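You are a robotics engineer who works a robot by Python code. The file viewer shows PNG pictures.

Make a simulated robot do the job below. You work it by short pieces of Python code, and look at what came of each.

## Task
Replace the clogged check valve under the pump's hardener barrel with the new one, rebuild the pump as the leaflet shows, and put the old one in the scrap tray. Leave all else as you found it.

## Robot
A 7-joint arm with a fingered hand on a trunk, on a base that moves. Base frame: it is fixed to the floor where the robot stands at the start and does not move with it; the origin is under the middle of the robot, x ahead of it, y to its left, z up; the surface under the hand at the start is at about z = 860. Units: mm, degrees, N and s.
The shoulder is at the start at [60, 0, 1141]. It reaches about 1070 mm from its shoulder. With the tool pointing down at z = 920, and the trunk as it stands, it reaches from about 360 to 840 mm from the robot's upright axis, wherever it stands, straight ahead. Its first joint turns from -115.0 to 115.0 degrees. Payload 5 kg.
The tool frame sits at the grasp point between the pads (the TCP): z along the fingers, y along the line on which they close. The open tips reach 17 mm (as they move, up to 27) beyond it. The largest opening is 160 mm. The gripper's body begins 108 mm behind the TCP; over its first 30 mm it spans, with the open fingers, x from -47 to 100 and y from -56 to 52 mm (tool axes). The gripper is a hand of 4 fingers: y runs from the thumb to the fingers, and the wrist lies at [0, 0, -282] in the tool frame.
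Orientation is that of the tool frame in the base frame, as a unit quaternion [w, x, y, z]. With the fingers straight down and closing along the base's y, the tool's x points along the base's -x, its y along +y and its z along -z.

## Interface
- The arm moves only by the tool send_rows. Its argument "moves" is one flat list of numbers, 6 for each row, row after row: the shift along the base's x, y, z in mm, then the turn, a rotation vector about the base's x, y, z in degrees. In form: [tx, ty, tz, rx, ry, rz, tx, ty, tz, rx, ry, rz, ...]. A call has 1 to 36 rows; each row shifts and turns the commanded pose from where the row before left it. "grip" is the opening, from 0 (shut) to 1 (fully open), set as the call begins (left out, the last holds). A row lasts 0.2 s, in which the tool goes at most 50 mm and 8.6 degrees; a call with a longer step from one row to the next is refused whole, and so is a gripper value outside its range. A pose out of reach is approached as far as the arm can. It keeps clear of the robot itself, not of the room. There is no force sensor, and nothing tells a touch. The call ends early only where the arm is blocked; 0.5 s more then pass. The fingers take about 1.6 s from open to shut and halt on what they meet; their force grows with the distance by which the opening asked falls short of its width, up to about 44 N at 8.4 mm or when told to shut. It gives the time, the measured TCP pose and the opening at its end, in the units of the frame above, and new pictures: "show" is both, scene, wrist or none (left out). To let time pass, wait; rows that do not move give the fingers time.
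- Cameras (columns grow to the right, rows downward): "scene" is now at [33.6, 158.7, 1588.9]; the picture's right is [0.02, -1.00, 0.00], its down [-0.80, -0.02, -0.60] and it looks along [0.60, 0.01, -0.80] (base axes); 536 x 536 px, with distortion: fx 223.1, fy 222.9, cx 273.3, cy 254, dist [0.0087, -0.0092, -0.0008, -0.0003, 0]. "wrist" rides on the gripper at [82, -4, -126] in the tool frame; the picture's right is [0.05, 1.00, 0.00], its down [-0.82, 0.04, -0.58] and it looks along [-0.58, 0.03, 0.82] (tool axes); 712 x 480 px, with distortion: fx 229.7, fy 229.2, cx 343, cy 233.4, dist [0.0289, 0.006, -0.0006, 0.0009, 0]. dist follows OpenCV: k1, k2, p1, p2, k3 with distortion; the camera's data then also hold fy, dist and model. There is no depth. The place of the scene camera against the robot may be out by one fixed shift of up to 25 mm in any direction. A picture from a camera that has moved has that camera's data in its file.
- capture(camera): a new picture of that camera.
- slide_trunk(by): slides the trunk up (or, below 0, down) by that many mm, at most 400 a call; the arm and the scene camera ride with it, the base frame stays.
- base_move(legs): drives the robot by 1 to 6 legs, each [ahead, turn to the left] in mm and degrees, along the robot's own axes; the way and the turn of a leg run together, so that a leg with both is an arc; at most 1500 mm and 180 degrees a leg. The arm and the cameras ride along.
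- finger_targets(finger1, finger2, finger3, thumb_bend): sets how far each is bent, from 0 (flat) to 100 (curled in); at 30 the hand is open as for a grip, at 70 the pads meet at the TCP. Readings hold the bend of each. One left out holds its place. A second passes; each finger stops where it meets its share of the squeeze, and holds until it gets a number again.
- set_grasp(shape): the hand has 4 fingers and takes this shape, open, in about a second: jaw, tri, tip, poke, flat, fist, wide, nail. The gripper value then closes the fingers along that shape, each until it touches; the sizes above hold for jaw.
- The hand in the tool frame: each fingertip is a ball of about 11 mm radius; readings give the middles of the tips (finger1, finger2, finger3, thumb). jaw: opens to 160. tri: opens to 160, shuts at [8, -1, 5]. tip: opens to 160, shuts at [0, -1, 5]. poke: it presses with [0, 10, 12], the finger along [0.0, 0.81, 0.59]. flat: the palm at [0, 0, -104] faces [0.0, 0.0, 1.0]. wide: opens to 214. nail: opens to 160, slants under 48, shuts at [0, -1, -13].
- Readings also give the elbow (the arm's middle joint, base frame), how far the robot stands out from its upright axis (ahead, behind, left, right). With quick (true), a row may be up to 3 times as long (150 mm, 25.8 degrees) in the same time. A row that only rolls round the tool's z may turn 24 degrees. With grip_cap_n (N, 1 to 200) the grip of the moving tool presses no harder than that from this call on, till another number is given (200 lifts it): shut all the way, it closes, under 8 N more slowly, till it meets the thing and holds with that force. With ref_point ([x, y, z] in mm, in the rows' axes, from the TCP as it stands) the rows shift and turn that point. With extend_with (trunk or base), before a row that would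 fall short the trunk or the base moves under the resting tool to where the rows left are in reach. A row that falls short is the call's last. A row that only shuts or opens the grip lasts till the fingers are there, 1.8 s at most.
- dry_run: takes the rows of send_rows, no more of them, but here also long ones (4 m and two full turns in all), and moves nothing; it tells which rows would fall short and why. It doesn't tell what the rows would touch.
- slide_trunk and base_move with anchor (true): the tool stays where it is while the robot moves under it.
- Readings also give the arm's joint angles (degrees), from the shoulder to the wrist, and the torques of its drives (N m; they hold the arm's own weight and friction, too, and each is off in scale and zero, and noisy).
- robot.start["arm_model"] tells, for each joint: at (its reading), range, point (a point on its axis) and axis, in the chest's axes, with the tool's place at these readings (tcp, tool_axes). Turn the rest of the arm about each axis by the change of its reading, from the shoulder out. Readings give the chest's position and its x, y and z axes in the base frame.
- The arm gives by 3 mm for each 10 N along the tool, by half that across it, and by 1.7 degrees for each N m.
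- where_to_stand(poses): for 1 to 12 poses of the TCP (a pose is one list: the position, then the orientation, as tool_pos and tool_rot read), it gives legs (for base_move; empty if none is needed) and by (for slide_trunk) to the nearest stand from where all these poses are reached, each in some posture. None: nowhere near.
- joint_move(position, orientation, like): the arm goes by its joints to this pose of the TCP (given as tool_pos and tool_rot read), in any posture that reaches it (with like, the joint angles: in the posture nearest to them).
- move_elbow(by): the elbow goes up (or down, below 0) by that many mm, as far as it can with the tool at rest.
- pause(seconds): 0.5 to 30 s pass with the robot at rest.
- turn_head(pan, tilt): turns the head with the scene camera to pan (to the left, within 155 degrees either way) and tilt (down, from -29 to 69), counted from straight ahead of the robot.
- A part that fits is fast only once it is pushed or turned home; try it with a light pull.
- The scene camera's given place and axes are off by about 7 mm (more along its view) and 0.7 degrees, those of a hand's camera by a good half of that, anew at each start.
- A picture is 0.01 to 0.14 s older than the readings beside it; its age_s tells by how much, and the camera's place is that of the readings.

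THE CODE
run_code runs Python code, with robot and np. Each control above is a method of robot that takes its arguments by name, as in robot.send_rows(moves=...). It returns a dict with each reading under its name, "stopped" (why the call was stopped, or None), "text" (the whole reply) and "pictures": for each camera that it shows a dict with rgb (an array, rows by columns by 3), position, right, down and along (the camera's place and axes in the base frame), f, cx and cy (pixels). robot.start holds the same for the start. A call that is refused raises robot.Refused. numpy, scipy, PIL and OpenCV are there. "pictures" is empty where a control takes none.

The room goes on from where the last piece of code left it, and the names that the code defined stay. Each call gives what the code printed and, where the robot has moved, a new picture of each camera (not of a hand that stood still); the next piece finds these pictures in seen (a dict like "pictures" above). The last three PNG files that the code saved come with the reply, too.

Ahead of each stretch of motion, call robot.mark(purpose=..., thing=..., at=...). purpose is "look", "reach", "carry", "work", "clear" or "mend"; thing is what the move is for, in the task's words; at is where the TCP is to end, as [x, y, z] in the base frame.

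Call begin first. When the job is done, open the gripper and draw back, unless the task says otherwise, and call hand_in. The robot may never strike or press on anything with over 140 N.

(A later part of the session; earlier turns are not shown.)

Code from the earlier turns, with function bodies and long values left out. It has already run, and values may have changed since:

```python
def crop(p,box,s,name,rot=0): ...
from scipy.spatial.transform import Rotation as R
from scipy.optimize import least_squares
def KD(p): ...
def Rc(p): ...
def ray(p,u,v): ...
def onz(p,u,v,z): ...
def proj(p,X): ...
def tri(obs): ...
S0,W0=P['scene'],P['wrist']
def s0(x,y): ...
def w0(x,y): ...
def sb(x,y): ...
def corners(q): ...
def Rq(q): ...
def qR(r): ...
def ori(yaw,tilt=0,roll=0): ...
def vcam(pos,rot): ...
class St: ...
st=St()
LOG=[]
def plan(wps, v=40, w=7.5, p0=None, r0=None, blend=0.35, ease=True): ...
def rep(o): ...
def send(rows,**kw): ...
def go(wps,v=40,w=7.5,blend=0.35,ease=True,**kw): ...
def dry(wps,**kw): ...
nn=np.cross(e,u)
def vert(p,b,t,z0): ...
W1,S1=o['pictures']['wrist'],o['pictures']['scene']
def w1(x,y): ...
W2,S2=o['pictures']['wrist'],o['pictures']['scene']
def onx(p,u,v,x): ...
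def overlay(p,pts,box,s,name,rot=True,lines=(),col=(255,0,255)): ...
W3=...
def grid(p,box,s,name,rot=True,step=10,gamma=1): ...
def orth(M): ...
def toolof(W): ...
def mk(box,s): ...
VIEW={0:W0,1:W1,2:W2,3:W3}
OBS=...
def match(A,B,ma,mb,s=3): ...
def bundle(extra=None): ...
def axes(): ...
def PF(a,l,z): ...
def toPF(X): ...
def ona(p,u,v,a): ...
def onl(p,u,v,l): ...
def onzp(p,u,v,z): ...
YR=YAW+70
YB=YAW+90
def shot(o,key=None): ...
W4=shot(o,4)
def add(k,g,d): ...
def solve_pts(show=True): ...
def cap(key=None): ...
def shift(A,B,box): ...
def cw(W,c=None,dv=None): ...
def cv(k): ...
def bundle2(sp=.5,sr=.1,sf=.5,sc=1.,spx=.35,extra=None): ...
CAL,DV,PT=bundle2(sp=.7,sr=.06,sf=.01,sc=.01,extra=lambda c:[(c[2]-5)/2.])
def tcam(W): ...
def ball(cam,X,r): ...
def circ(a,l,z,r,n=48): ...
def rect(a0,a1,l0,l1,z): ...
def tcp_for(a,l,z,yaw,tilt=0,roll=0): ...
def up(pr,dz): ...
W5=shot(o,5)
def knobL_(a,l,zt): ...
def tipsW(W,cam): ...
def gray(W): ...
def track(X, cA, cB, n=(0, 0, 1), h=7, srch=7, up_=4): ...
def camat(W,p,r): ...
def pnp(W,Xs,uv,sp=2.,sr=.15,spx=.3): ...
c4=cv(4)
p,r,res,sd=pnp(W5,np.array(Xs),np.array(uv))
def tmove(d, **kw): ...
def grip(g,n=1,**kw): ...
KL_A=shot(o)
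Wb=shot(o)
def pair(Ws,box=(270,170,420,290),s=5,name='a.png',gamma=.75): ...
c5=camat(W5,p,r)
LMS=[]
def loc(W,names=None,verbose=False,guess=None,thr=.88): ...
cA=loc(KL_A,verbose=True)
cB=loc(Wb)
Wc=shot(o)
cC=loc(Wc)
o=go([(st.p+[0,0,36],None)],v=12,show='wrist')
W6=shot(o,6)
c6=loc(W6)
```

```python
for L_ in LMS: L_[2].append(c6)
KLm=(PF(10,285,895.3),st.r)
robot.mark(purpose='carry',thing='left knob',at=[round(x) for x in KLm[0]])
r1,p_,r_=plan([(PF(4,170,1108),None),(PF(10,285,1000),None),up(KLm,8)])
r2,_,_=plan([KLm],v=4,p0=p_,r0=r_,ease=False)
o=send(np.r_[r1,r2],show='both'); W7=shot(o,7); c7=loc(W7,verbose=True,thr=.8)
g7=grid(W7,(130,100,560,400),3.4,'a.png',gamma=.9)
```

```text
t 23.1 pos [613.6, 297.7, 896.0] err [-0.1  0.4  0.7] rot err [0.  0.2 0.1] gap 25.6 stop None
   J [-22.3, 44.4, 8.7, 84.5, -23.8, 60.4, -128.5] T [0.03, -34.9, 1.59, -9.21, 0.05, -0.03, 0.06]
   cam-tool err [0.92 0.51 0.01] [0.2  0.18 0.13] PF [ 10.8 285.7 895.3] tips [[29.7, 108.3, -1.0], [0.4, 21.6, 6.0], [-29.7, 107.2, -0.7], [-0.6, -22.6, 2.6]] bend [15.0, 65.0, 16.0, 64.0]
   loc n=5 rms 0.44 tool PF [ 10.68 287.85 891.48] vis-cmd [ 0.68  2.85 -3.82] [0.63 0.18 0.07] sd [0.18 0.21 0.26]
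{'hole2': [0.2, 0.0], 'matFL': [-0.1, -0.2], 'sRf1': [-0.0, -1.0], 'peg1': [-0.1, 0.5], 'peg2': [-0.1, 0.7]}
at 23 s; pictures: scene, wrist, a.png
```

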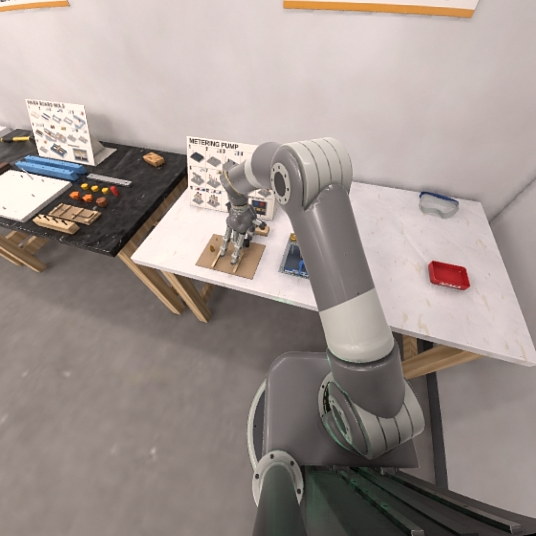

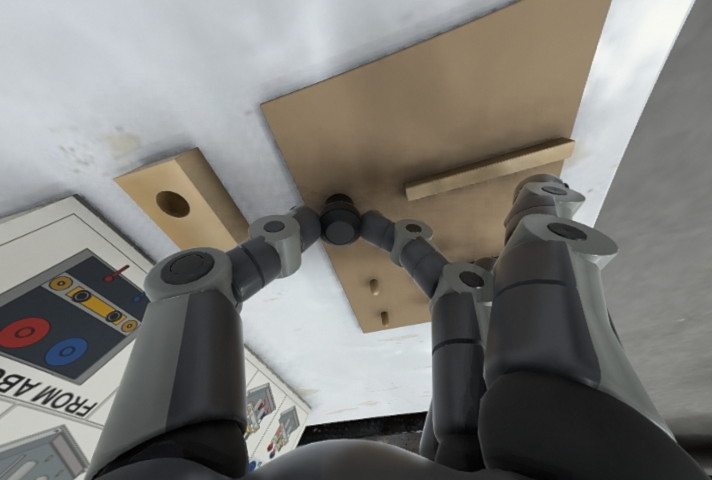

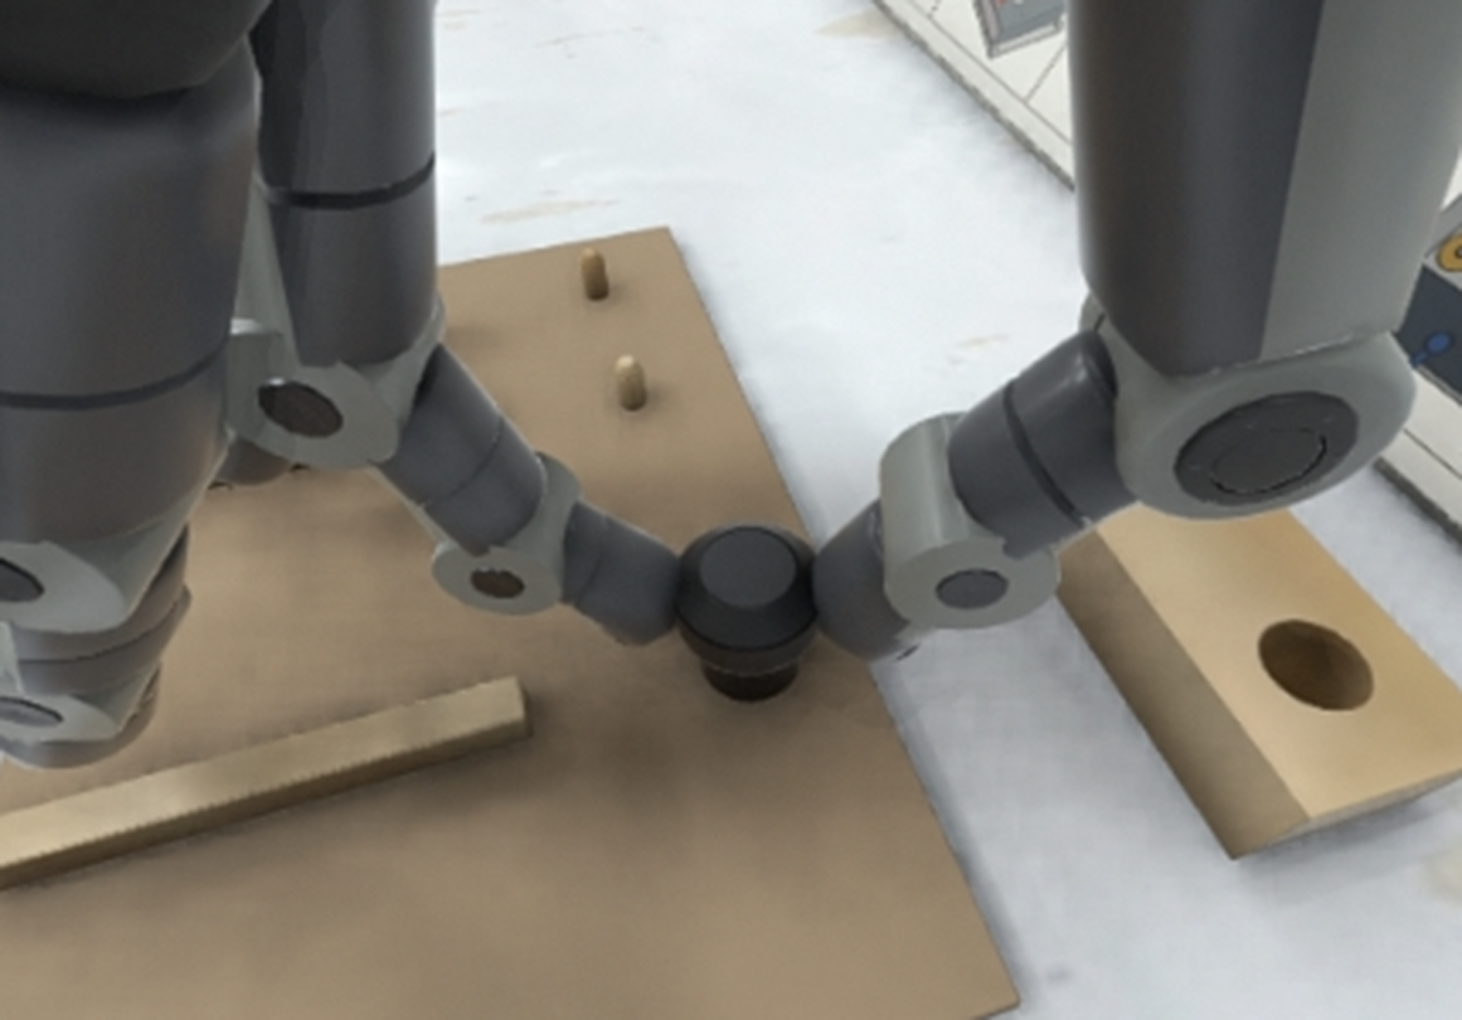

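```python
g7b=grid(W7,(0,80,290,400),4,'a.png'); g7c=grid(W7,(390,0,640,220),5,'b.png')
```

```text
at 23 s; pictures: a.png, b.png
```

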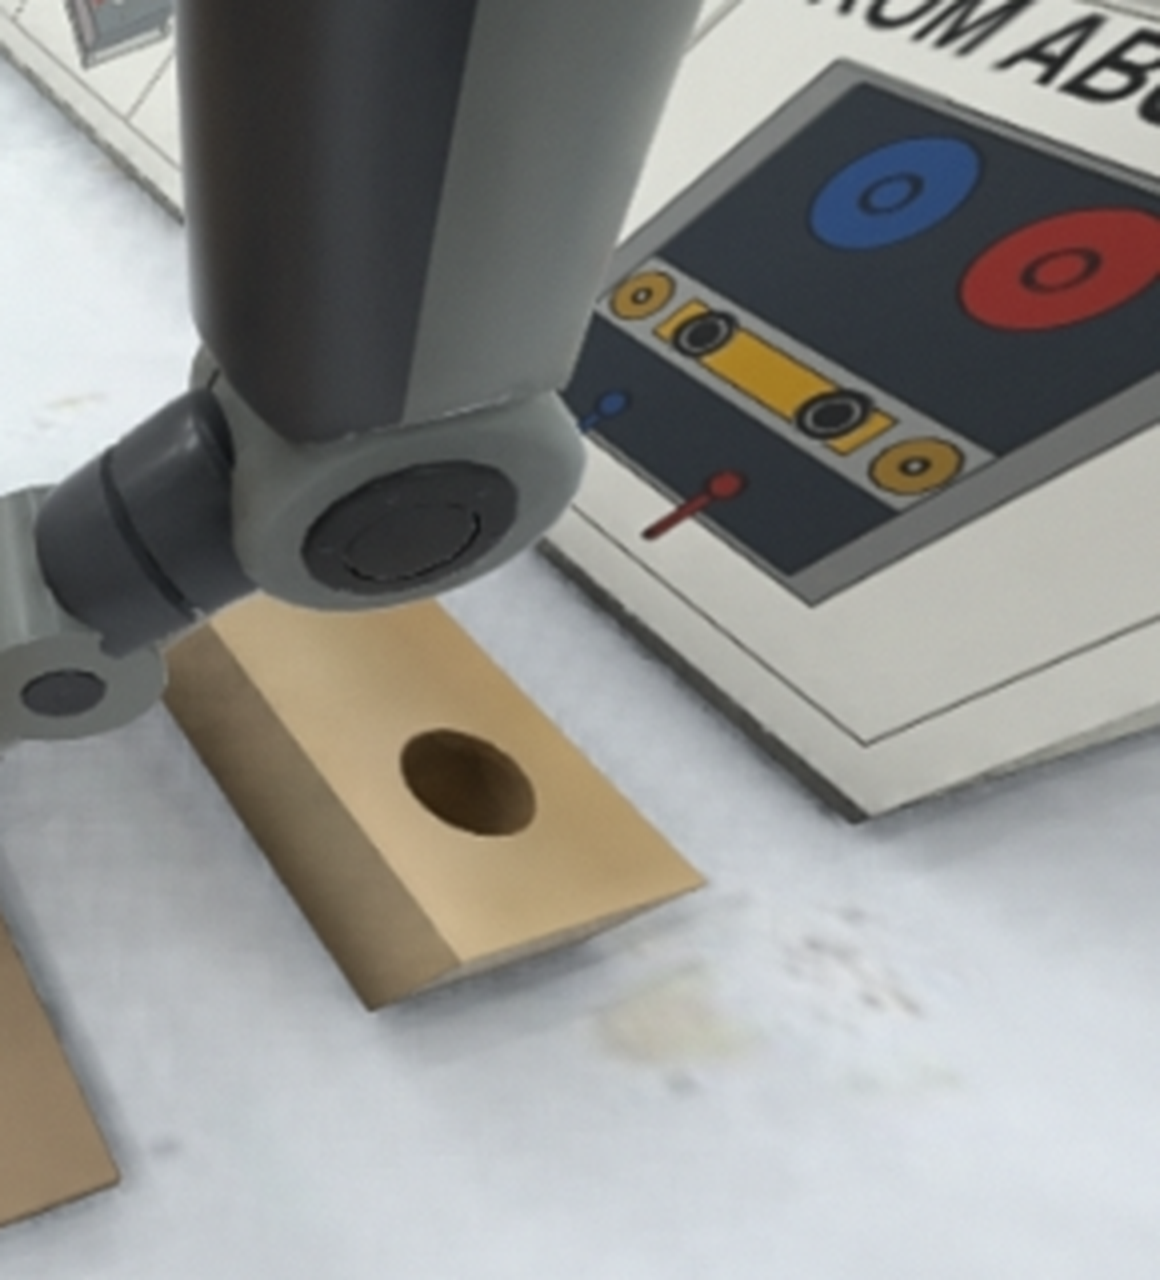

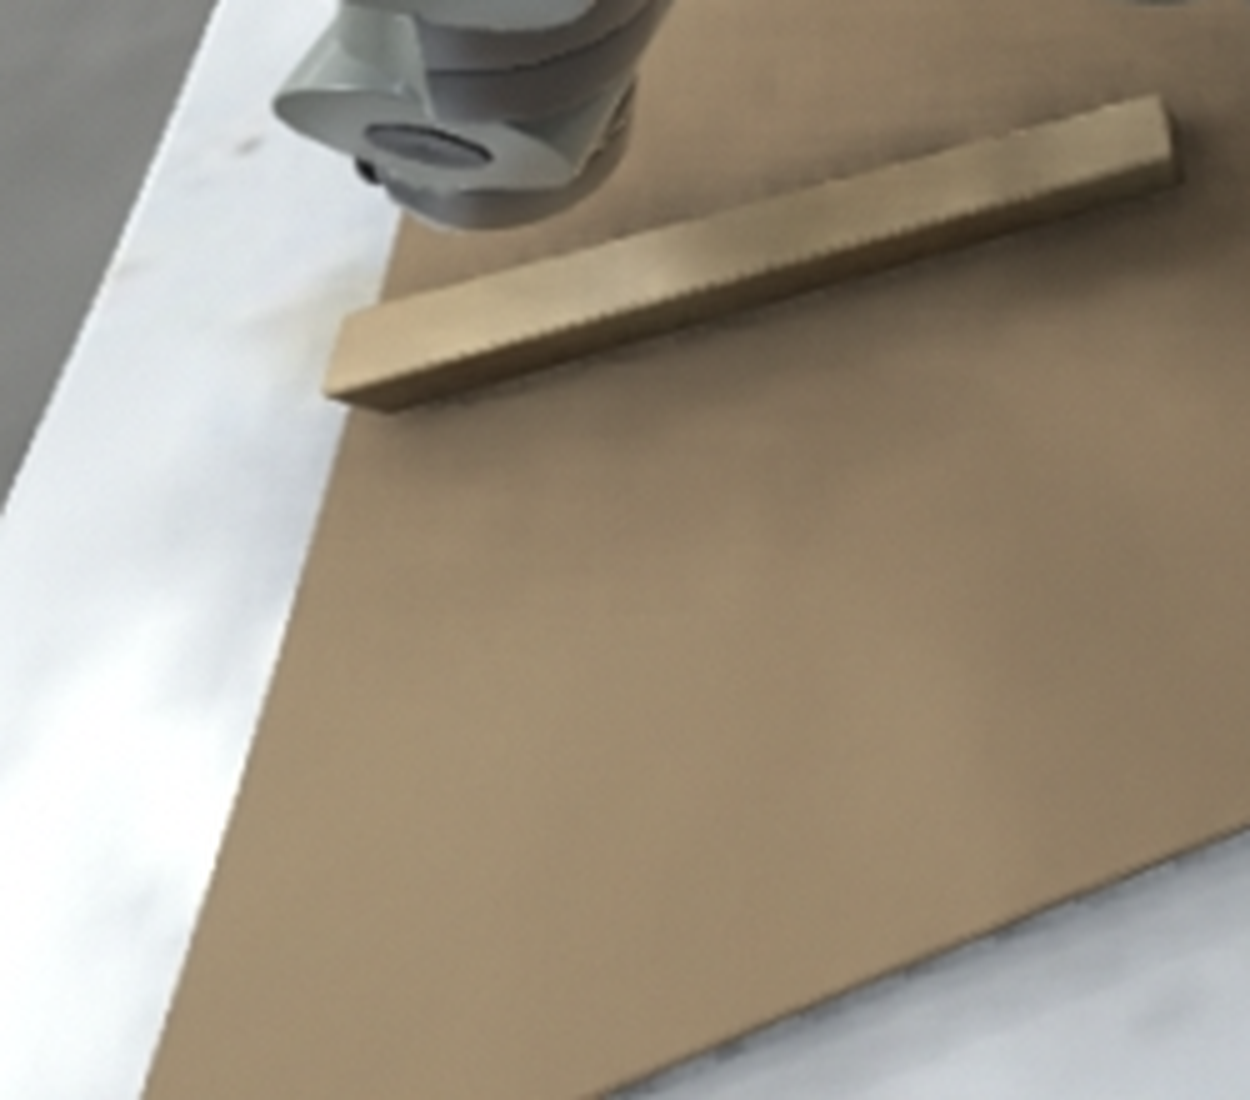

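```python
add(7,g7,dict(matFL=(667,226),peg1=(591,256),peg2=(627,364)))
add(7,g7b,dict(matFR=(118,1178),hole2=(469,782),blkNRb=(372,1010),blkFR=(708,882),lblue=(891,193),lred=(1061,270)))
add(7,g7c,dict(sRf1=(1160,95),sRf2=(1173,155),sRn1=(346,315),sRn2=(325,394)))
VIEW[8]=KL_A
for k,W,c in((5,W5,c5),(6,W6,c6),(8,KL_A,cA)):
    for n in('spB','spR','hole1','hole2','matFL','bodyNL','bodyFR','blkFL','lblue','lred','matFR','blkFR'):
        ob=[uv for kk,uv in OBS[n] if kk==4][0]
        X=onz(c4,*ob,PT[n][2]); t=track(X,c4,c,n=nn if n[0]=='l' else (0,0,1),srch=4)
        if t is not None and t[1]>.93: OBS[n].append((k,tuple(t[0])))
OFF=np.array([-1,.5,-1.3])
W0['cmd']=(np.array([418.7,120,1106.6])+OFF,ori(0)); W1['cmd']=(np.array([620,385,1050.])+OFF,ori(0,8))
W2['cmd']=(np.array([849.2,378.2,1048.0])+OFF,ori(-4,28)); W3['cmd']=(np.array([412,58,925.])+OFF,ori(-12.6,11)); W4['cmd']=(W4['cmd'][0]+OFF,W4['cmd'][1])
_toolof=toolof
def toolof(W):
    p,r=_toolof(W)
    if 'cmd' in W and W.get('free',True): p=.4*p+.6*W['cmd'][0]
    return p,r
def tcam(W): return camat(W,np.zeros(3),R.identity())
CAL,DV,PT=bundle2(sp=.6,sr=.1,sf=.3,sc=.5,extra=lambda c:[(c[2]-5)/3.])
for n in PT:
    if n[0] not in 'LM': print(n,toPF(PT[n]).round(1),end='; ')
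# arm kinematics and gravity model
AM=robot.start['arm_model']
def fk(q):
    pts=np.array(AM['point'],float); ax=np.array(AM['axis'],float); tcp=np.array(AM['tcp'],float); Rs=[];Rt=R.identity()
    for i in range(7):
        r=R.from_rotvec(ax[i]/np.linalg.norm(ax[i])*np.radians(q[i]-AM['at'][i])); o=pts[i].copy()
        pts[i+1:]=o+r.apply(pts[i+1:]-o) if i<6 else pts[i+1:]; 
        if i<6: ax[i+1:]=r.apply(ax[i+1:])
        tcp=o+r.apply(tcp-o)
    return pts,ax,tcp
def feats(q):
    pts,ax,tcp=fk(q); g=np.array([0,0,-1.])
    m=lambda j,X:np.cross(X-pts[j],g)@ax[j]/1000
    return [m(1,pts[3]),m(1,pts[5]),m(1,tcp),1],[m(3,pts[5]),m(3,tcp),1],m(1,tcp),m(3,tcp)
print()
for o in [robot.start]+LOG: f=feats(o['joint angles']); print(np.round(f[0],3),o['joint torques'][1],np.round(f[1],3),o['joint torques'][3])
```

```text
cal [-1.27  1.68  3.46 -0.44  0.05 -0.19 -0.06 -0.15 -0.23] 
sd  [0.73 0.69 1.88 0.1  0.1  0.09 0.2  0.33 0.37] cost 71.3
[[ 0.24 -0.33 -0.07 -0.01  0.02  0.02]
 [-0.23 -0.42 -0.69  0.01 -0.01 -0.03]
 [ 0.32  0.18  0.53  0.03 -0.01 -0.  ]
 [-0.19  0.69  0.52  0.04 -0.01 -0.04]
 [ 0.13 -0.05  0.16  0.02  0.06  0.07]
 [-0.55  0.4   0.06 -0.03 -0.01  0.01]
 [ 0.2   0.03  0.07  0.01 -0.07  0.04]
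 [ 0.07 -0.06 -0.7  -0.01  0.06  0.02]
 [-0.02 -0.38  0.03 -0.   -0.05 -0.05]]
matFL [ 32.2 449.1 868.6]; matFR [ 33.1 211.1 869.2]; matNR [-135.5  210.5  867.5]; sLf1 [-37.2 380.  878. ]; sLf2 [-36.8 371.  878.6]; sRf1 [-36.9 290.  878. ]; sRf2 [-36.3 280.5 878.6]; sRn1 [-131.   289.4  878.1]; sRn2 [-130.9  280.3  878.1]; hole1 [103.7 297.9 889.1]; hole2 [103.2 243.7 889.9]; blkFL [122.6 320.5 888.1]; blkFR [123.2 221.4 889.4]; blkNLb [ 82.5 319.8 866.3]; blkNRb [ 84.3 221.1 864.7]; leafBR [181.3 226.2 865.8]; peg1 [  3.5 421.2 880.9]; peg2 [  3.6 371.3 881.3]; bpNL [-76.1 122.7 872.3]; screwNL [-60.9 116.2 872.7]; bodyNL [-69.8 104.2 902.1]; bodyFL [123.  105.2 902.8]; label [-71.8   0.2 901.7]; spB [-53.9  42.2 935.3]; spR [-53.1 -42.1 935.4]; holeB [ -0.2  42.6 988.2]; holeR [  0.2 -41.7 988.8]; tieL [ -3.7  87.1 905.8]; tieR [ -3.2 -87.  906.1]; bodyFR [ 124.8 -103.6  902.4]; knobL [  -0.8   43.  1074.5]; vtop [-54.8 410.9 902. ]; lblue [211.7 308.9 926.5]; lred [211.  283.3 927. ]; 
[0.01 0.37 0.37 1.  ] -14.14 [0.37 0.37 1.  ] -10.3
[0.27 0.64 0.67 1.  ] -34.67 [0.38 0.41 1.  ] -10.45
[0.37 0.76 0.87 1.  ] -44.64 [0.39 0.5  1.  ] -11.5
[0.08 0.31 0.36 1.  ] -14.69 [0.23 0.28 1.  ] -7.08
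[0.11 0.49 0.48 1.  ] -22.82 [0.38 0.38 1.  ] -10.39
[0.12 0.49 0.49 1.  ] -22.74 [0.36 0.36 1.  ] -9.68
[0.13 0.49 0.49 1.  ] -22.56 [0.36 0.36 1.  ] -10.26
[0.13 0.49 0.49 1.  ] -22.84 [0.36 0.36 1.  ] -10.94
[0.12 0.49 0.49 1.  ] -25.8 [0.36 0.36 1.  ] -11.68
[0.12 0.49 0.49 1.  ] -22.71 [0.37 0.36 1.  ] -10.39
[0.11 0.49 0.49 1.  ] -22.06 [0.38 0.38 1.  ] -10.88
[0.3  0.63 0.63 1.  ] -34.9 [0.33 0.33 1.  ] -9.21
at 23 s; pictures: none, as the robot has not moved
```

```python
FREE=[robot.start]+[o for i,o in enumerate(LOG) if i not in (7,len(LOG)-1)]
def fitg():
    global G2,G4
    F=[feats(o['joint angles']) for o in FREE]
    A=np.array([f[0] for f in F]);b=np.array([o['joint torques'][1] for o in FREE]); 
    G2=np.linalg.lstsq(np.r_[A,[[0,0,0,.3]]],np.r_[b,0],rcond=None)[0]
    A4=np.array([f[1] for f in F]);b4=np.array([o['joint torques'][3] for o in FREE]); G4=np.linalg.lstsq(np.r_[A4,[[0,0,.3]]],np.r_[b4,0],rcond=None)[0]
    print(G2,(A@G2-b).std().round(2),G4,(A4@G4-b4).std().round(2))
def force(o):  # upward force on the hand, N (from joints 2 and 4)
    f=feats(o['joint angles']); return round((o['joint torques'][1]-np.dot(f[0],G2))/f[2],1),round((o['joint torques'][3]-np.dot(f[1],G4))/f[3],1)
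fitg(); print([force(o) for o in LOG])
def rep(o):
    st.last=o
    print('t',o['time'],'cmd PF',toPF(st.p).round(1),'err',(np.array(o['tool_pos'])-st.p).round(1),'gap',o['finger_gap'],'Fup',[float(x) for x in force(o)],'J7',o['joint angles'][6],'T567',o['joint torques'][4:],'T1',o['joint torques'][0],'stop',o['stopped'])
o=go([(st.p+[0,0,-1.5],None)],show='wrist'); W=shot(o)
```

```text
[-37.75 -23.31 -15.61   0.83] 0.25 [-22.09  -4.25  -0.68] 0.33
[(np.float64(-0.1), np.float64(0.8)), (np.float64(-0.1), np.float64(-0.1)), (np.float64(0.4), np.float64(-0.5)), (np.float64(-1.3), np.float64(0.7)), (np.float64(0.0), np.float64(1.5)), (np.float64(0.7), np.float64(-0.1)), (np.float64(0.2), np.float64(-2.0)), (np.float64(-6.0), np.float64(-4.0)), (np.float64(0.1), np.float64(-0.2)), (np.float64(0.6), np.float64(-0.7)), (np.float64(-0.1), np.float64(0.5))]
t 23.6 cmd PF [ 10.  285.  893.8] err [-0.   0.6  1.9] gap 25.6 Fup [2.5, 1.2] J7 -128.4 T567 [0.09, 0.14, -0.05] T1 0.36 stop None
   cam-tool err [1.04 0.77 1.29] [0.23 0.12 0.13] PF [ 10.8 286.  895.1] tips [[29.7, 108.3, -1.0], [0.4, 21.6, 6.0], [-29.7, 107.2, -0.7], [-0.6, -22.6, 2.6]] bend [15.0, 65.0, 16.0, 64.0]
at 24 s; pictures: scene, wrist
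```

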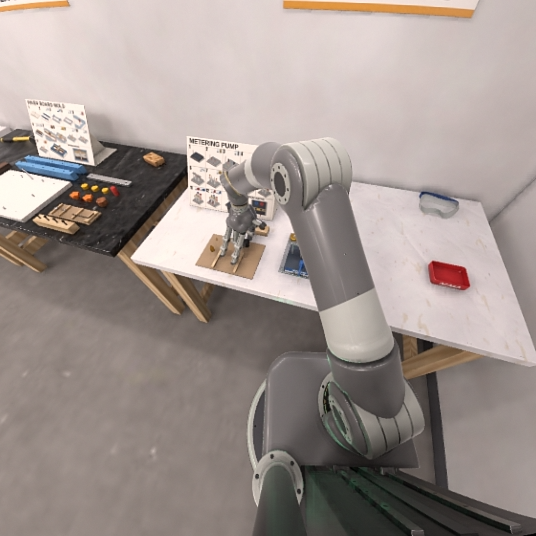

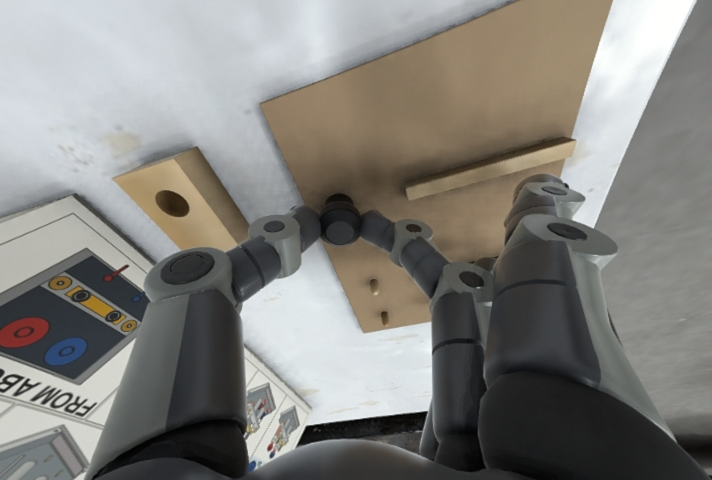

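```python
KLm=(st.p.copy(),st.r); KL_B=W
robot.mark(purpose='clear',thing='left knob',at=[round(x) for x in st.p+[0,0,50]])
o=grip(0.28,show='wrist'); KL_C=shot(o)
pair([KL_B,KL_C])
GC=np.array([0.2,-1.0,5.0])
KR=tcp_for(0.2,-41.7,1063.8,YR)
robot.mark(purpose='reach',thing='right knob',at=[round(x) for x in KR[0]])
o=go([(st.p+[0,0,70],None),(PF(6,235,1090),None),(PF(0,100,1125),None),(PF(0,-42,1122),None),up(KR,22)],show='wrist'); W9=shot(o); FREE.append(o)
def relmk():
    for L_ in LMS: L_[1]=PT[L_[0]]
relmk()
c4,c5,c6,c7=cv(4),cv(5),cv(6),cv(7)
for L_ in LMS: L_[2]=[c4,c5,c6,c7]
c9=loc(W9,verbose=True)
overlay(c9,[],(260,150,430,280),7,'b.png',lines=knobL_(0,-41.8,1074.5)+tipsW(W9,c9))
```

```text
t 25.1 cmd PF [ 10.  285.  893.8] err [ 0.7  1.2 -0.3] gap 44.9 Fup [-0.7, 1.1] J7 -128.4 T567 [0.0, 0.13, -0.02] T1 0.38 stop None
   cam-tool err [0.09 1.22 0.38] [0.22 0.11 0.1 ] PF [  9.8 286.2 894.2] tips [[29.8, 123.7, -14.1], [-0.3, 32.3, 5.6], [-29.7, 122.1, -12.0], [0.3, -34.4, 3.4]] bend [1.0, 59.0, 3.0, 59.0]
t 28.4 cmd PF [  -0.7  -41.2 1090.8] err [1.5 0.4 0.3] gap 44.6 Fup [-1.1, 0.0] J7 -168.1 T567 [-0.1, 0.21, 0.08] T1 0.05 stop None
   cam-tool err [1.98 0.16 0.88] [0.33 0.16 0.14] PF [   1.2  -40.5 1091.7] tips [[29.8, 124.7, -15.3], [-0.3, 32.3, 5.6], [-30.2, 124.7, -15.2], [0.3, -34.4, 3.4]] bend [1.0, 59.0, 2.0, 59.0]
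   loc n=15 rms 0.15 tool PF [   0.3   -40.17 1091.06] vis-cmd [0.97 1.   0.26] [0.37 0.23 0.12] sd [0.4  0.32 0.53]
{'spB': [0.1, 0.0], 'spR': [-0.1, 0.1], 'hole1': [-0.0, -0.1], 'hole2': [-0.0, 0.1], 'matFL': [-0.1, 0.2], 'bodyFR': [-0.0, -0.0], 'blkFR': [0.7, -0.1], 'blkFL': [-0.1, -0.1], 'blkNRb': [-0.1, -0.1], 'sRf1': [-0.0, 0.0], 'sLf1': [0.0, -0.0], 'peg1': [0.1, -0.1], 'peg2': [0.1, 0.3], 'lblue': [-0.0, 0.0], 'lred': [0.1, -0.0]}
at 28 s; pictures: scene, wrist, a.png, b.png
```

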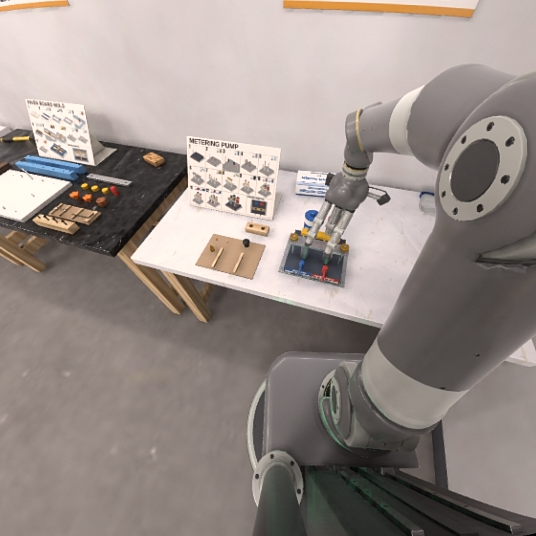

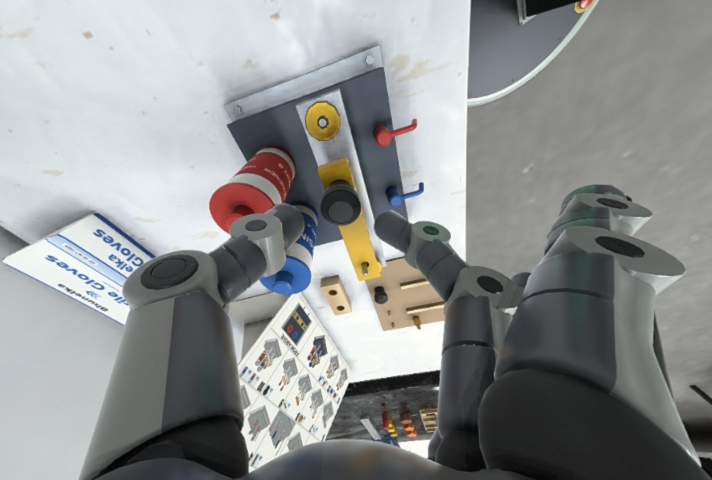

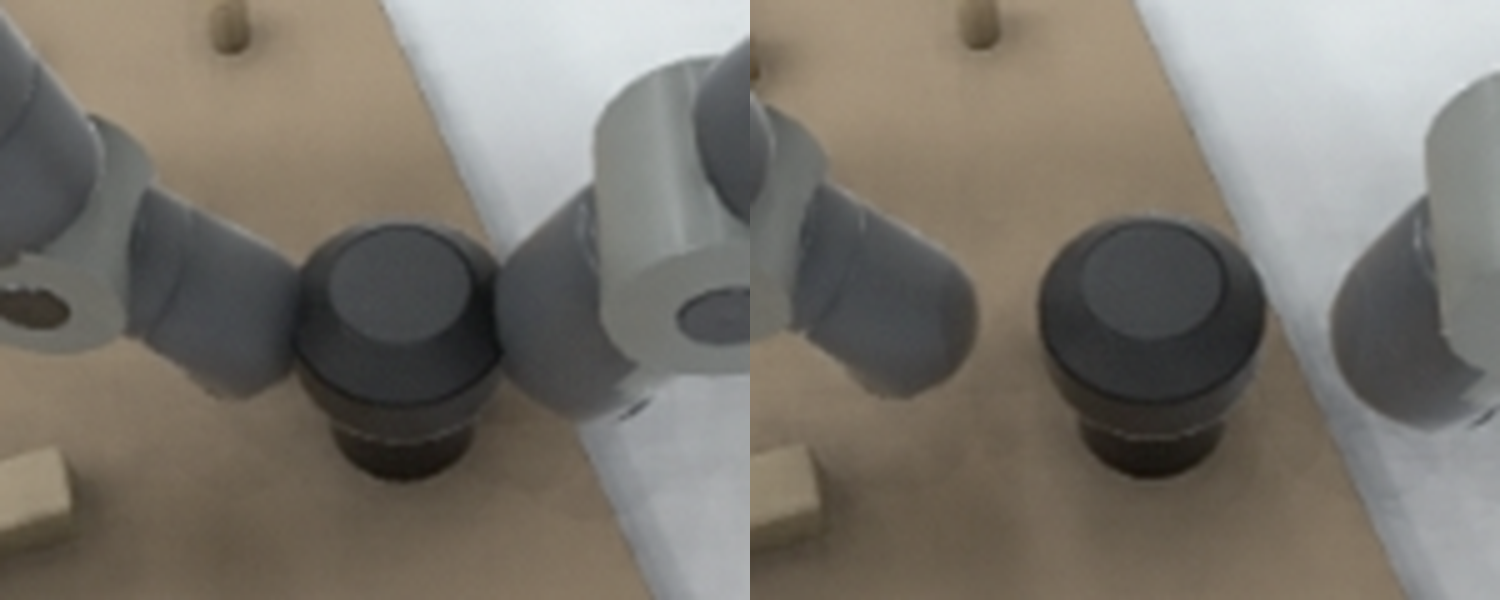

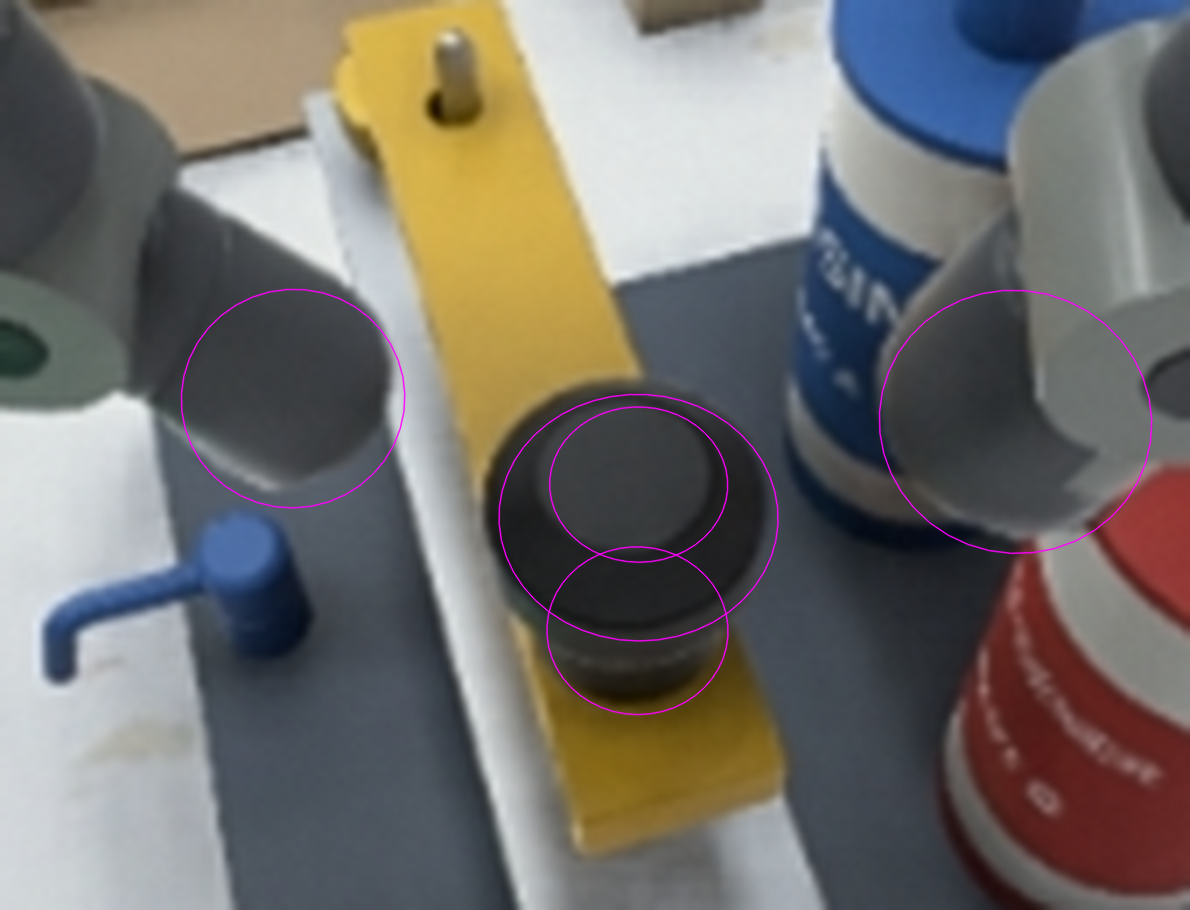

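```python
from scipy.ndimage import map_coordinates, gaussian_filter
def edgefit(cam,model,x0,sig,srch=(3,1.5,1.0),minc=2.0,show=None,ret=False):
    # model(x) -> list of polylines (world); moves x till they lie on the picture's edges
    img=[gaussian_filter(cam['rgb'][...,i].astype(float),.5) for i in range(3)]
    x0=np.array(x0,float); x=x0.copy(); sig=np.array(sig,float)
    for s_ in srch:
        Ls=model(x); Q=[proj(cam,L) for L in Ls]; N=[]
        for q in Q: t=np.gradient(q,axis=0); t/=np.linalg.norm(t,axis=1)[:,None]; N.append(np.c_[-t[:,1],t[:,0]])
        q=np.concatenate(Q);n=np.concatenate(N); d=np.arange(-s_-.5,s_+.51,.1)
        pts=q[:,None]+d[None,:,None]*n[:,None]
        v=np.stack([map_coordinates(im,[pts[...,1],pts[...,0]],order=3,mode='nearest') for im in img],-1)
        g=np.linalg.norm(v[:,10:]-v[:,:-10],axis=-1); dd=d[5:-5]; i=g.argmax(1); ok=(g.max(1)>minc)&(i>0)&(i<len(dd)-1)
        tgt=q+dd[i][:,None]*n
        f=lambda x:np.r_[(((np.concatenate([proj(cam,L) for L in model(x)])-tgt)*n).sum(1)[ok])/.25,(x-x0)/sig]
        s=least_squares(f,x,loss='cauchy',x_scale=np.minimum(sig,1),diff_step=None); x=s.x
    r=s.fun[:ok.sum()]*.25
    print('   edgefit',x.round(2),'n',ok.sum(),'/',len(ok),'mad %.2f'%np.median(np.abs(r)))
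    return x
def arc(X,r,cam,a0=0,a1=360,n=40):
    # circle about world point X; angle 0 faces the camera
    d=cam['position']-X; b=np.arctan2(d[1],d[0]); t=b+np.radians(np.linspace(a0,a1,n))
    return X+r*np.c_[np.cos(t),np.sin(t),0*t]
def ktop(cam,a,l,z): return edgefit(cam,lambda x:[arc(PF(x[0],x[1],z),x[2],cam,-120,120)],[a,l,8.8],[3,3,.5],srch=(2.5,1.2,.8))
cA=loc(KL_A); xa=ktop(cA,-.5,42.5,1074.5); print('in hand L',cA['tr'].inv().apply(PF(xa[0],xa[1],1074.5)-cA['tp']))
xr=ktop(c9,-1.5,-40.7,1074.5)
overlay(c9,[],(310,175,370,235),10,'a.png',lines=[arc(PF(xr[0],xr[1],1074.5),xr[2],c9)])
```

```text
loc n=15 rms 0.21 tool PF [   0.38   42.06 1068.82] vis-cmd [-0.08  0.03  0.42] [0.33 0.2  0.1 ] sd [0.32 0.25 0.32]
   edgefit [ 0.21 43.33  8.62] n 40 / 40 mad 0.09
in hand L [-1.15  0.63 -5.67]
   edgefit [ -1.16 -40.49   8.47] n 40 / 40 mad 0.09
at 28 s; pictures: a.png
```

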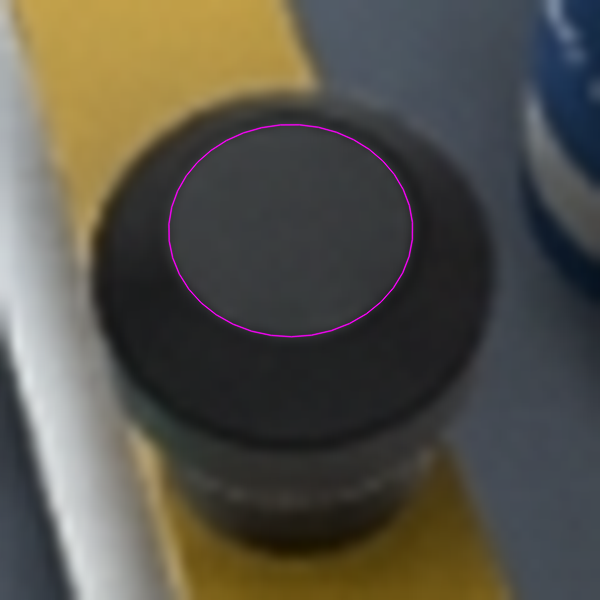

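```python
def PFv(v): return PF(*v)-PF(0,0,0)
tgt=PF(xr[0],xr[1],1074.5)-st.r.apply([-1.15,.6,-5.7])-PFv([.7,.7,.4])
go([(tgt,None)],v=12)
robot.mark(purpose='work',thing='right knob',at=[round(x) for x in st.p+[0,0,12]])
o=grip(0,grip_cap_n=35,show='wrist'); KR_A=shot(o); KR=(st.p.copy(),st.r); cRA=loc(KR_A); ktop(cRA,-1,-40.5,1074.5)
o=go([(st.p+[0,0,12],None)],v=3,ease=False,show='wrist'); Wb=shot(o)
pair([KR_A,Wb],box=(270,120,420,300),s=5)
```

```text
t 29.2 cmd PF [  -1.7  -42.5 1068.4] err [ 0.5 -0.2  1.3] gap 44.6 Fup [-1.4, 0.2] J7 -166.8 T567 [0.09, 0.1, 0.05] T1 0.41 stop None
t 30.5 cmd PF [  -1.7  -42.5 1068.4] err [ 0.6 -0.1  1.5] gap 24.9 Fup [0.0, 0.5] J7 -166.8 T567 [0.04, 0.06, 0.02] T1 0.21 stop None
   cam-tool err [2.04 1.11 0.52] [0.25 0.24 0.06] PF [  -0.   -40.9 1068.9] tips [[30.2, 122.4, -12.1], [-0.4, 22.1, 5.6], [-30.2, 120.0, -11.0], [-0.3, -23.1, 2.6]] bend [4.0, 64.0, 6.0, 64.0]
   loc n=15 rms 0.16 tool PF [  -1.37  -42.07 1069.52] vis-cmd [0.32 0.41 1.12] [0.32 0.19 0.09] sd [0.35 0.29 0.5 ]
   edgefit [ -1.66 -40.07   8.57] n 40 / 40 mad 0.09
t 31.9 cmd PF [  -1.7  -42.5 1080.4] err [ 0.6 -0.2  0.6] gap 24.9 Fup [0.4, 1.3] J7 -167.5 T567 [0.0, 0.03, 0.07] T1 0.29 stop None
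   cam-tool err [0.61 1.03 0.47] [0.21 0.12 0.05] PF [  -1.4  -41.3 1080.9] tips [[30.0, 94.4, 3.7], [0.8, 22.6, 4.8], [-29.7, 96.5, 4.4], [-0.1, -22.3, 2.2]] bend [27.0, 64.0, 25.0, 64.0]
at 32 s; pictures: scene, wrist, a.png
```

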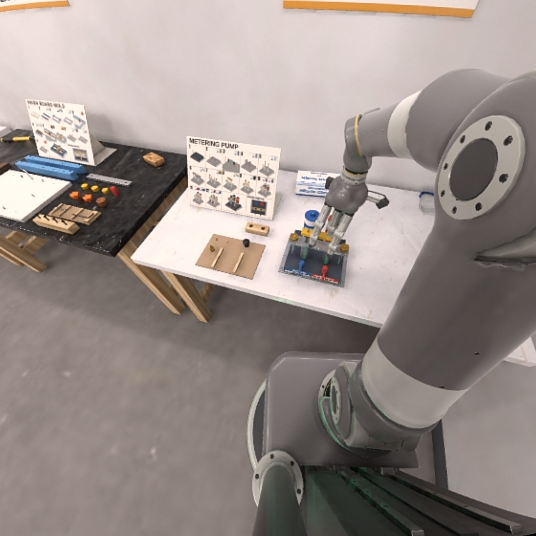

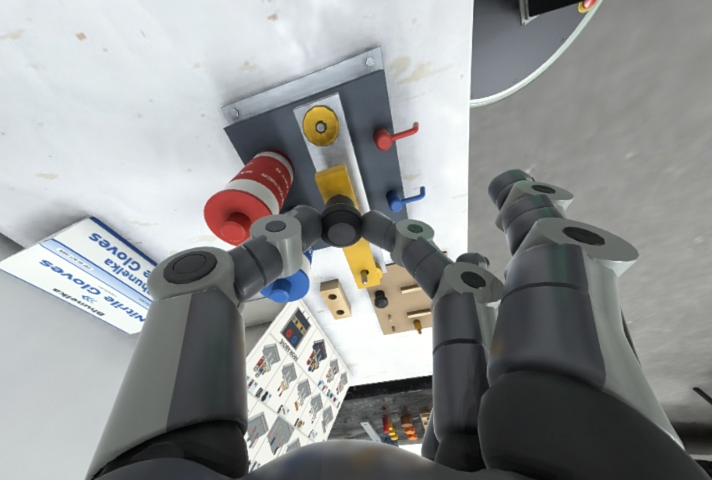

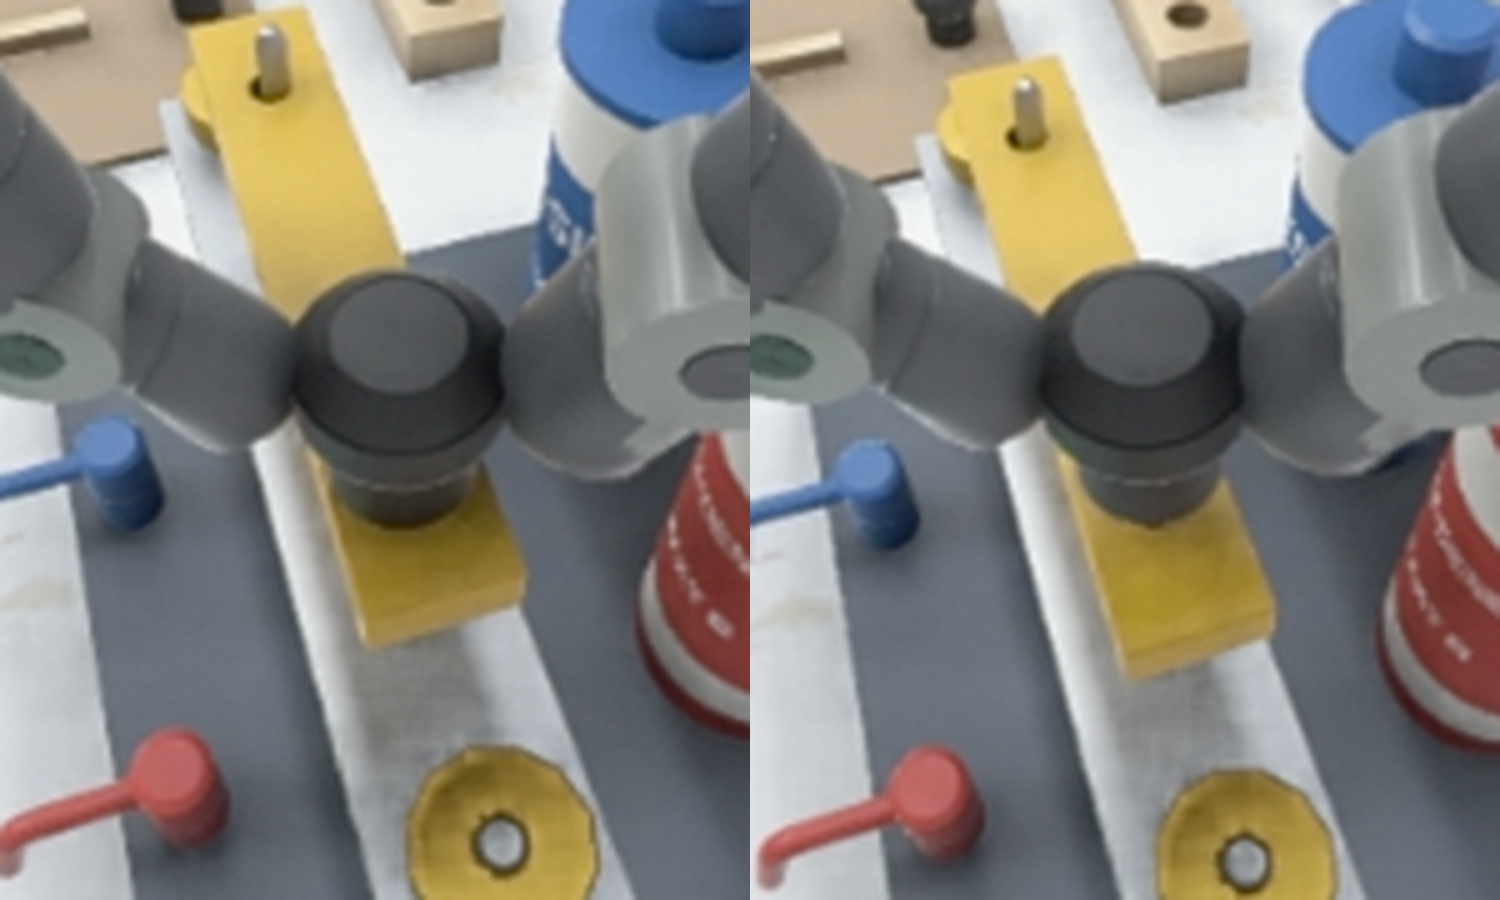

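```python
KRm=(PF(10,243,894.0),st.r)
robot.mark(purpose='carry',thing='right knob',at=[round(x) for x in KRm[0]])
def chain(*segs):
    rows=[];p_,r_=st.p,st.r
    for wps,kw in segs: r1,p_,r_=plan(wps,p0=p_,r0=r_,**kw); rows.append(r1)
    return np.concatenate(rows)
o=send(chain(([(st.p+[0,0,12],None)],dict(v=12,ease=False)),([(st.p+[0,0,42],None),(PF(4,150,1112),None),(PF(10,243,1010),None),up(KRm,9)],{}),([KRm],dict(v=4.5,ease=False))),show='wrist'); KR_B=shot(o)
pair([KL_B,KR_B])
```

```text
t 35.4 cmd PF [ 10. 243. 894.] err [0.8 0.5 1.7] gap 25.2 Fup [3.2, 2.7] J7 -130.4 T567 [0.12, -0.07, -0.04] T1 0.74 stop None
   cam-tool err [0.34 1.09 1.16] [0.16 0.18 0.17] PF [ 10.1 244.1 895.2] tips [[30.0, 94.4, 3.7], [0.8, 22.6, 4.8], [-30.6, 95.1, 5.4], [-0.1, -22.3, 2.2]] bend [27.0, 65.0, 27.0, 64.0]
at 35 s; pictures: scene, wrist, a.png
```

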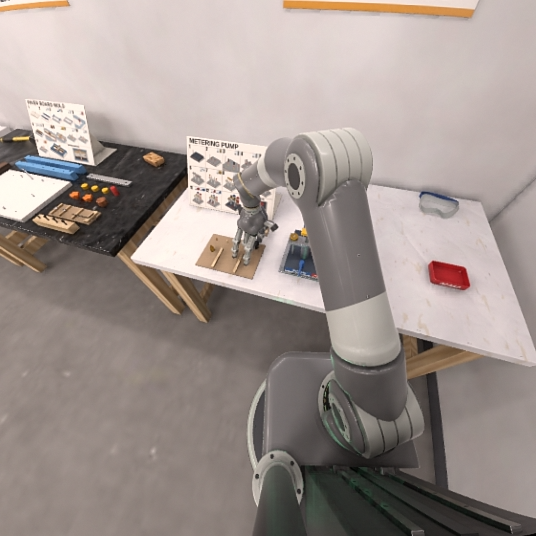

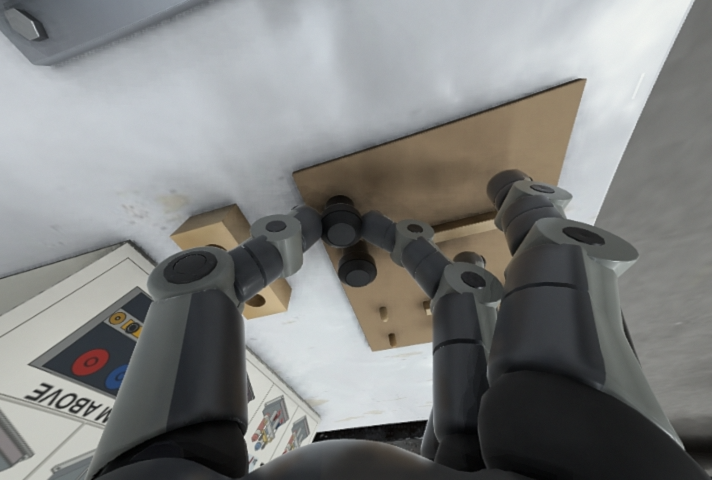

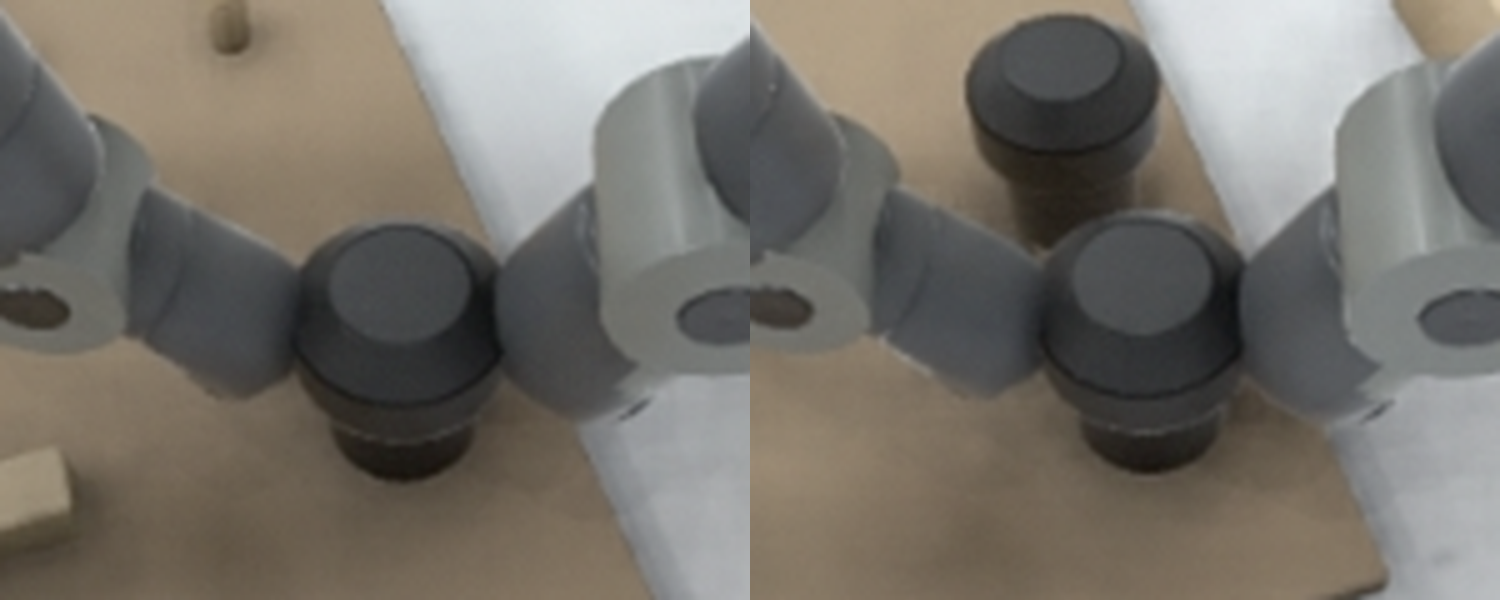

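```python
KRm=(st.p.copy(),st.r)
robot.mark(purpose='clear',thing='right knob',at=[round(x) for x in st.p+[0,0,60]])
o=grip(0.28,show='wrist'); KR_C=shot(o)
o=go([(st.p+[0,0,60],None)])
YK=(PF(-0.5,0,1040),ori(YB))
robot.mark(purpose='reach',thing='yoke',at=[round(x) for x in YK[0]])
o=robot.set_grasp(shape='jaw'); print(o['fingertips'])
o=go([(PF(6,230,1075),ori(YR+6)),(PF(0,120,1105),ori(YR+14)),(PF(0,0,1100),ori(YB)),up(YK,32)],grip=0.3,show='both'); W10=shot(o,10); FREE.append(o); print(o['joint angles'])
c10=loc(W10,verbose=True)
g10=grid(W10,(230,60,480,330),4.5,'a.png')
```

```text
t 36.9 cmd PF [ 10. 243. 894.] err [0.6 0.3 0.6] gap 47.4 Fup [-1.7, 0.5] J7 -130.4 T567 [0.05, 0.12, 0.0] T1 0.4 stop None
   cam-tool err [ 1.3  -0.23 -0.57] [0.19 0.14 0.04] PF [ 11.3 243.1 893.4] tips [[29.7, 124.3, -15.0], [0.3, 33.1, 6.3], [-29.9, 120.0, -9.8], [0.2, -34.9, 3.1]] bend [1.0, 59.0, 5.0, 58.0]
t 38.0 cmd PF [ 10. 243. 954.] err [ 0.2 -0.  -0.5] gap 47.4 Fup [-1.6, 0.6] J7 -133.1 T567 [-0.04, 0.19, -0.04] T1 0.23 stop None
[[30.4, 91.3, 5.8], [-0.1, 89.2, 6.6], [-30.3, 92.5, 6.6], [-0.2, -87.3, 6.0]]
t 42.1 cmd PF [  -0.5   -0.  1072. ] err [0.7 0.7 0.2] gap 48.0 Fup [0.9, 0.6] J7 -169.8 T567 [-0.13, 0.11, 0.07] T1 0.0 stop None
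   cam-tool err [-0.26  1.3   0.78] [-0.04  0.19 -0.03] PF [  -1.1    1.2 1072.8] tips [[30.4, 33.6, 6.0], [1.0, 33.6, 5.5], [-29.3, 33.9, 5.9], [-0.8, -36.3, 4.1]] bend [58.0, 58.0, 58.0, 58.0]
[41.9, 16.2, 51.9, 108.6, -34.8, 73.1, -169.8]
   loc n=11 rms 0.14 tool PF [  -0.97    0.71 1071.68] vis-cmd [-0.47  0.71 -0.32] [ 0.08  0.23 -0.13] sd [0.44 0.32 0.43]
{'spR': [0.0, 0.0], 'hole1': [0.0, -0.1], 'hole2': [-0.1, -0.1], 'matFL': [-0.0, 0.0], 'bodyFR': [0.0, 0.0], 'blkFL': [-0.0, -0.1], 'blkNRb': [-0.3, -0.3], 'sRf1': [-0.1, 0.0], 'sLf1': [0.0, 0.0], 'peg1': [0.2, 0.4], 'peg2': [0.1, 0.1]}
at 42 s; pictures: scene, wrist, a.png
```

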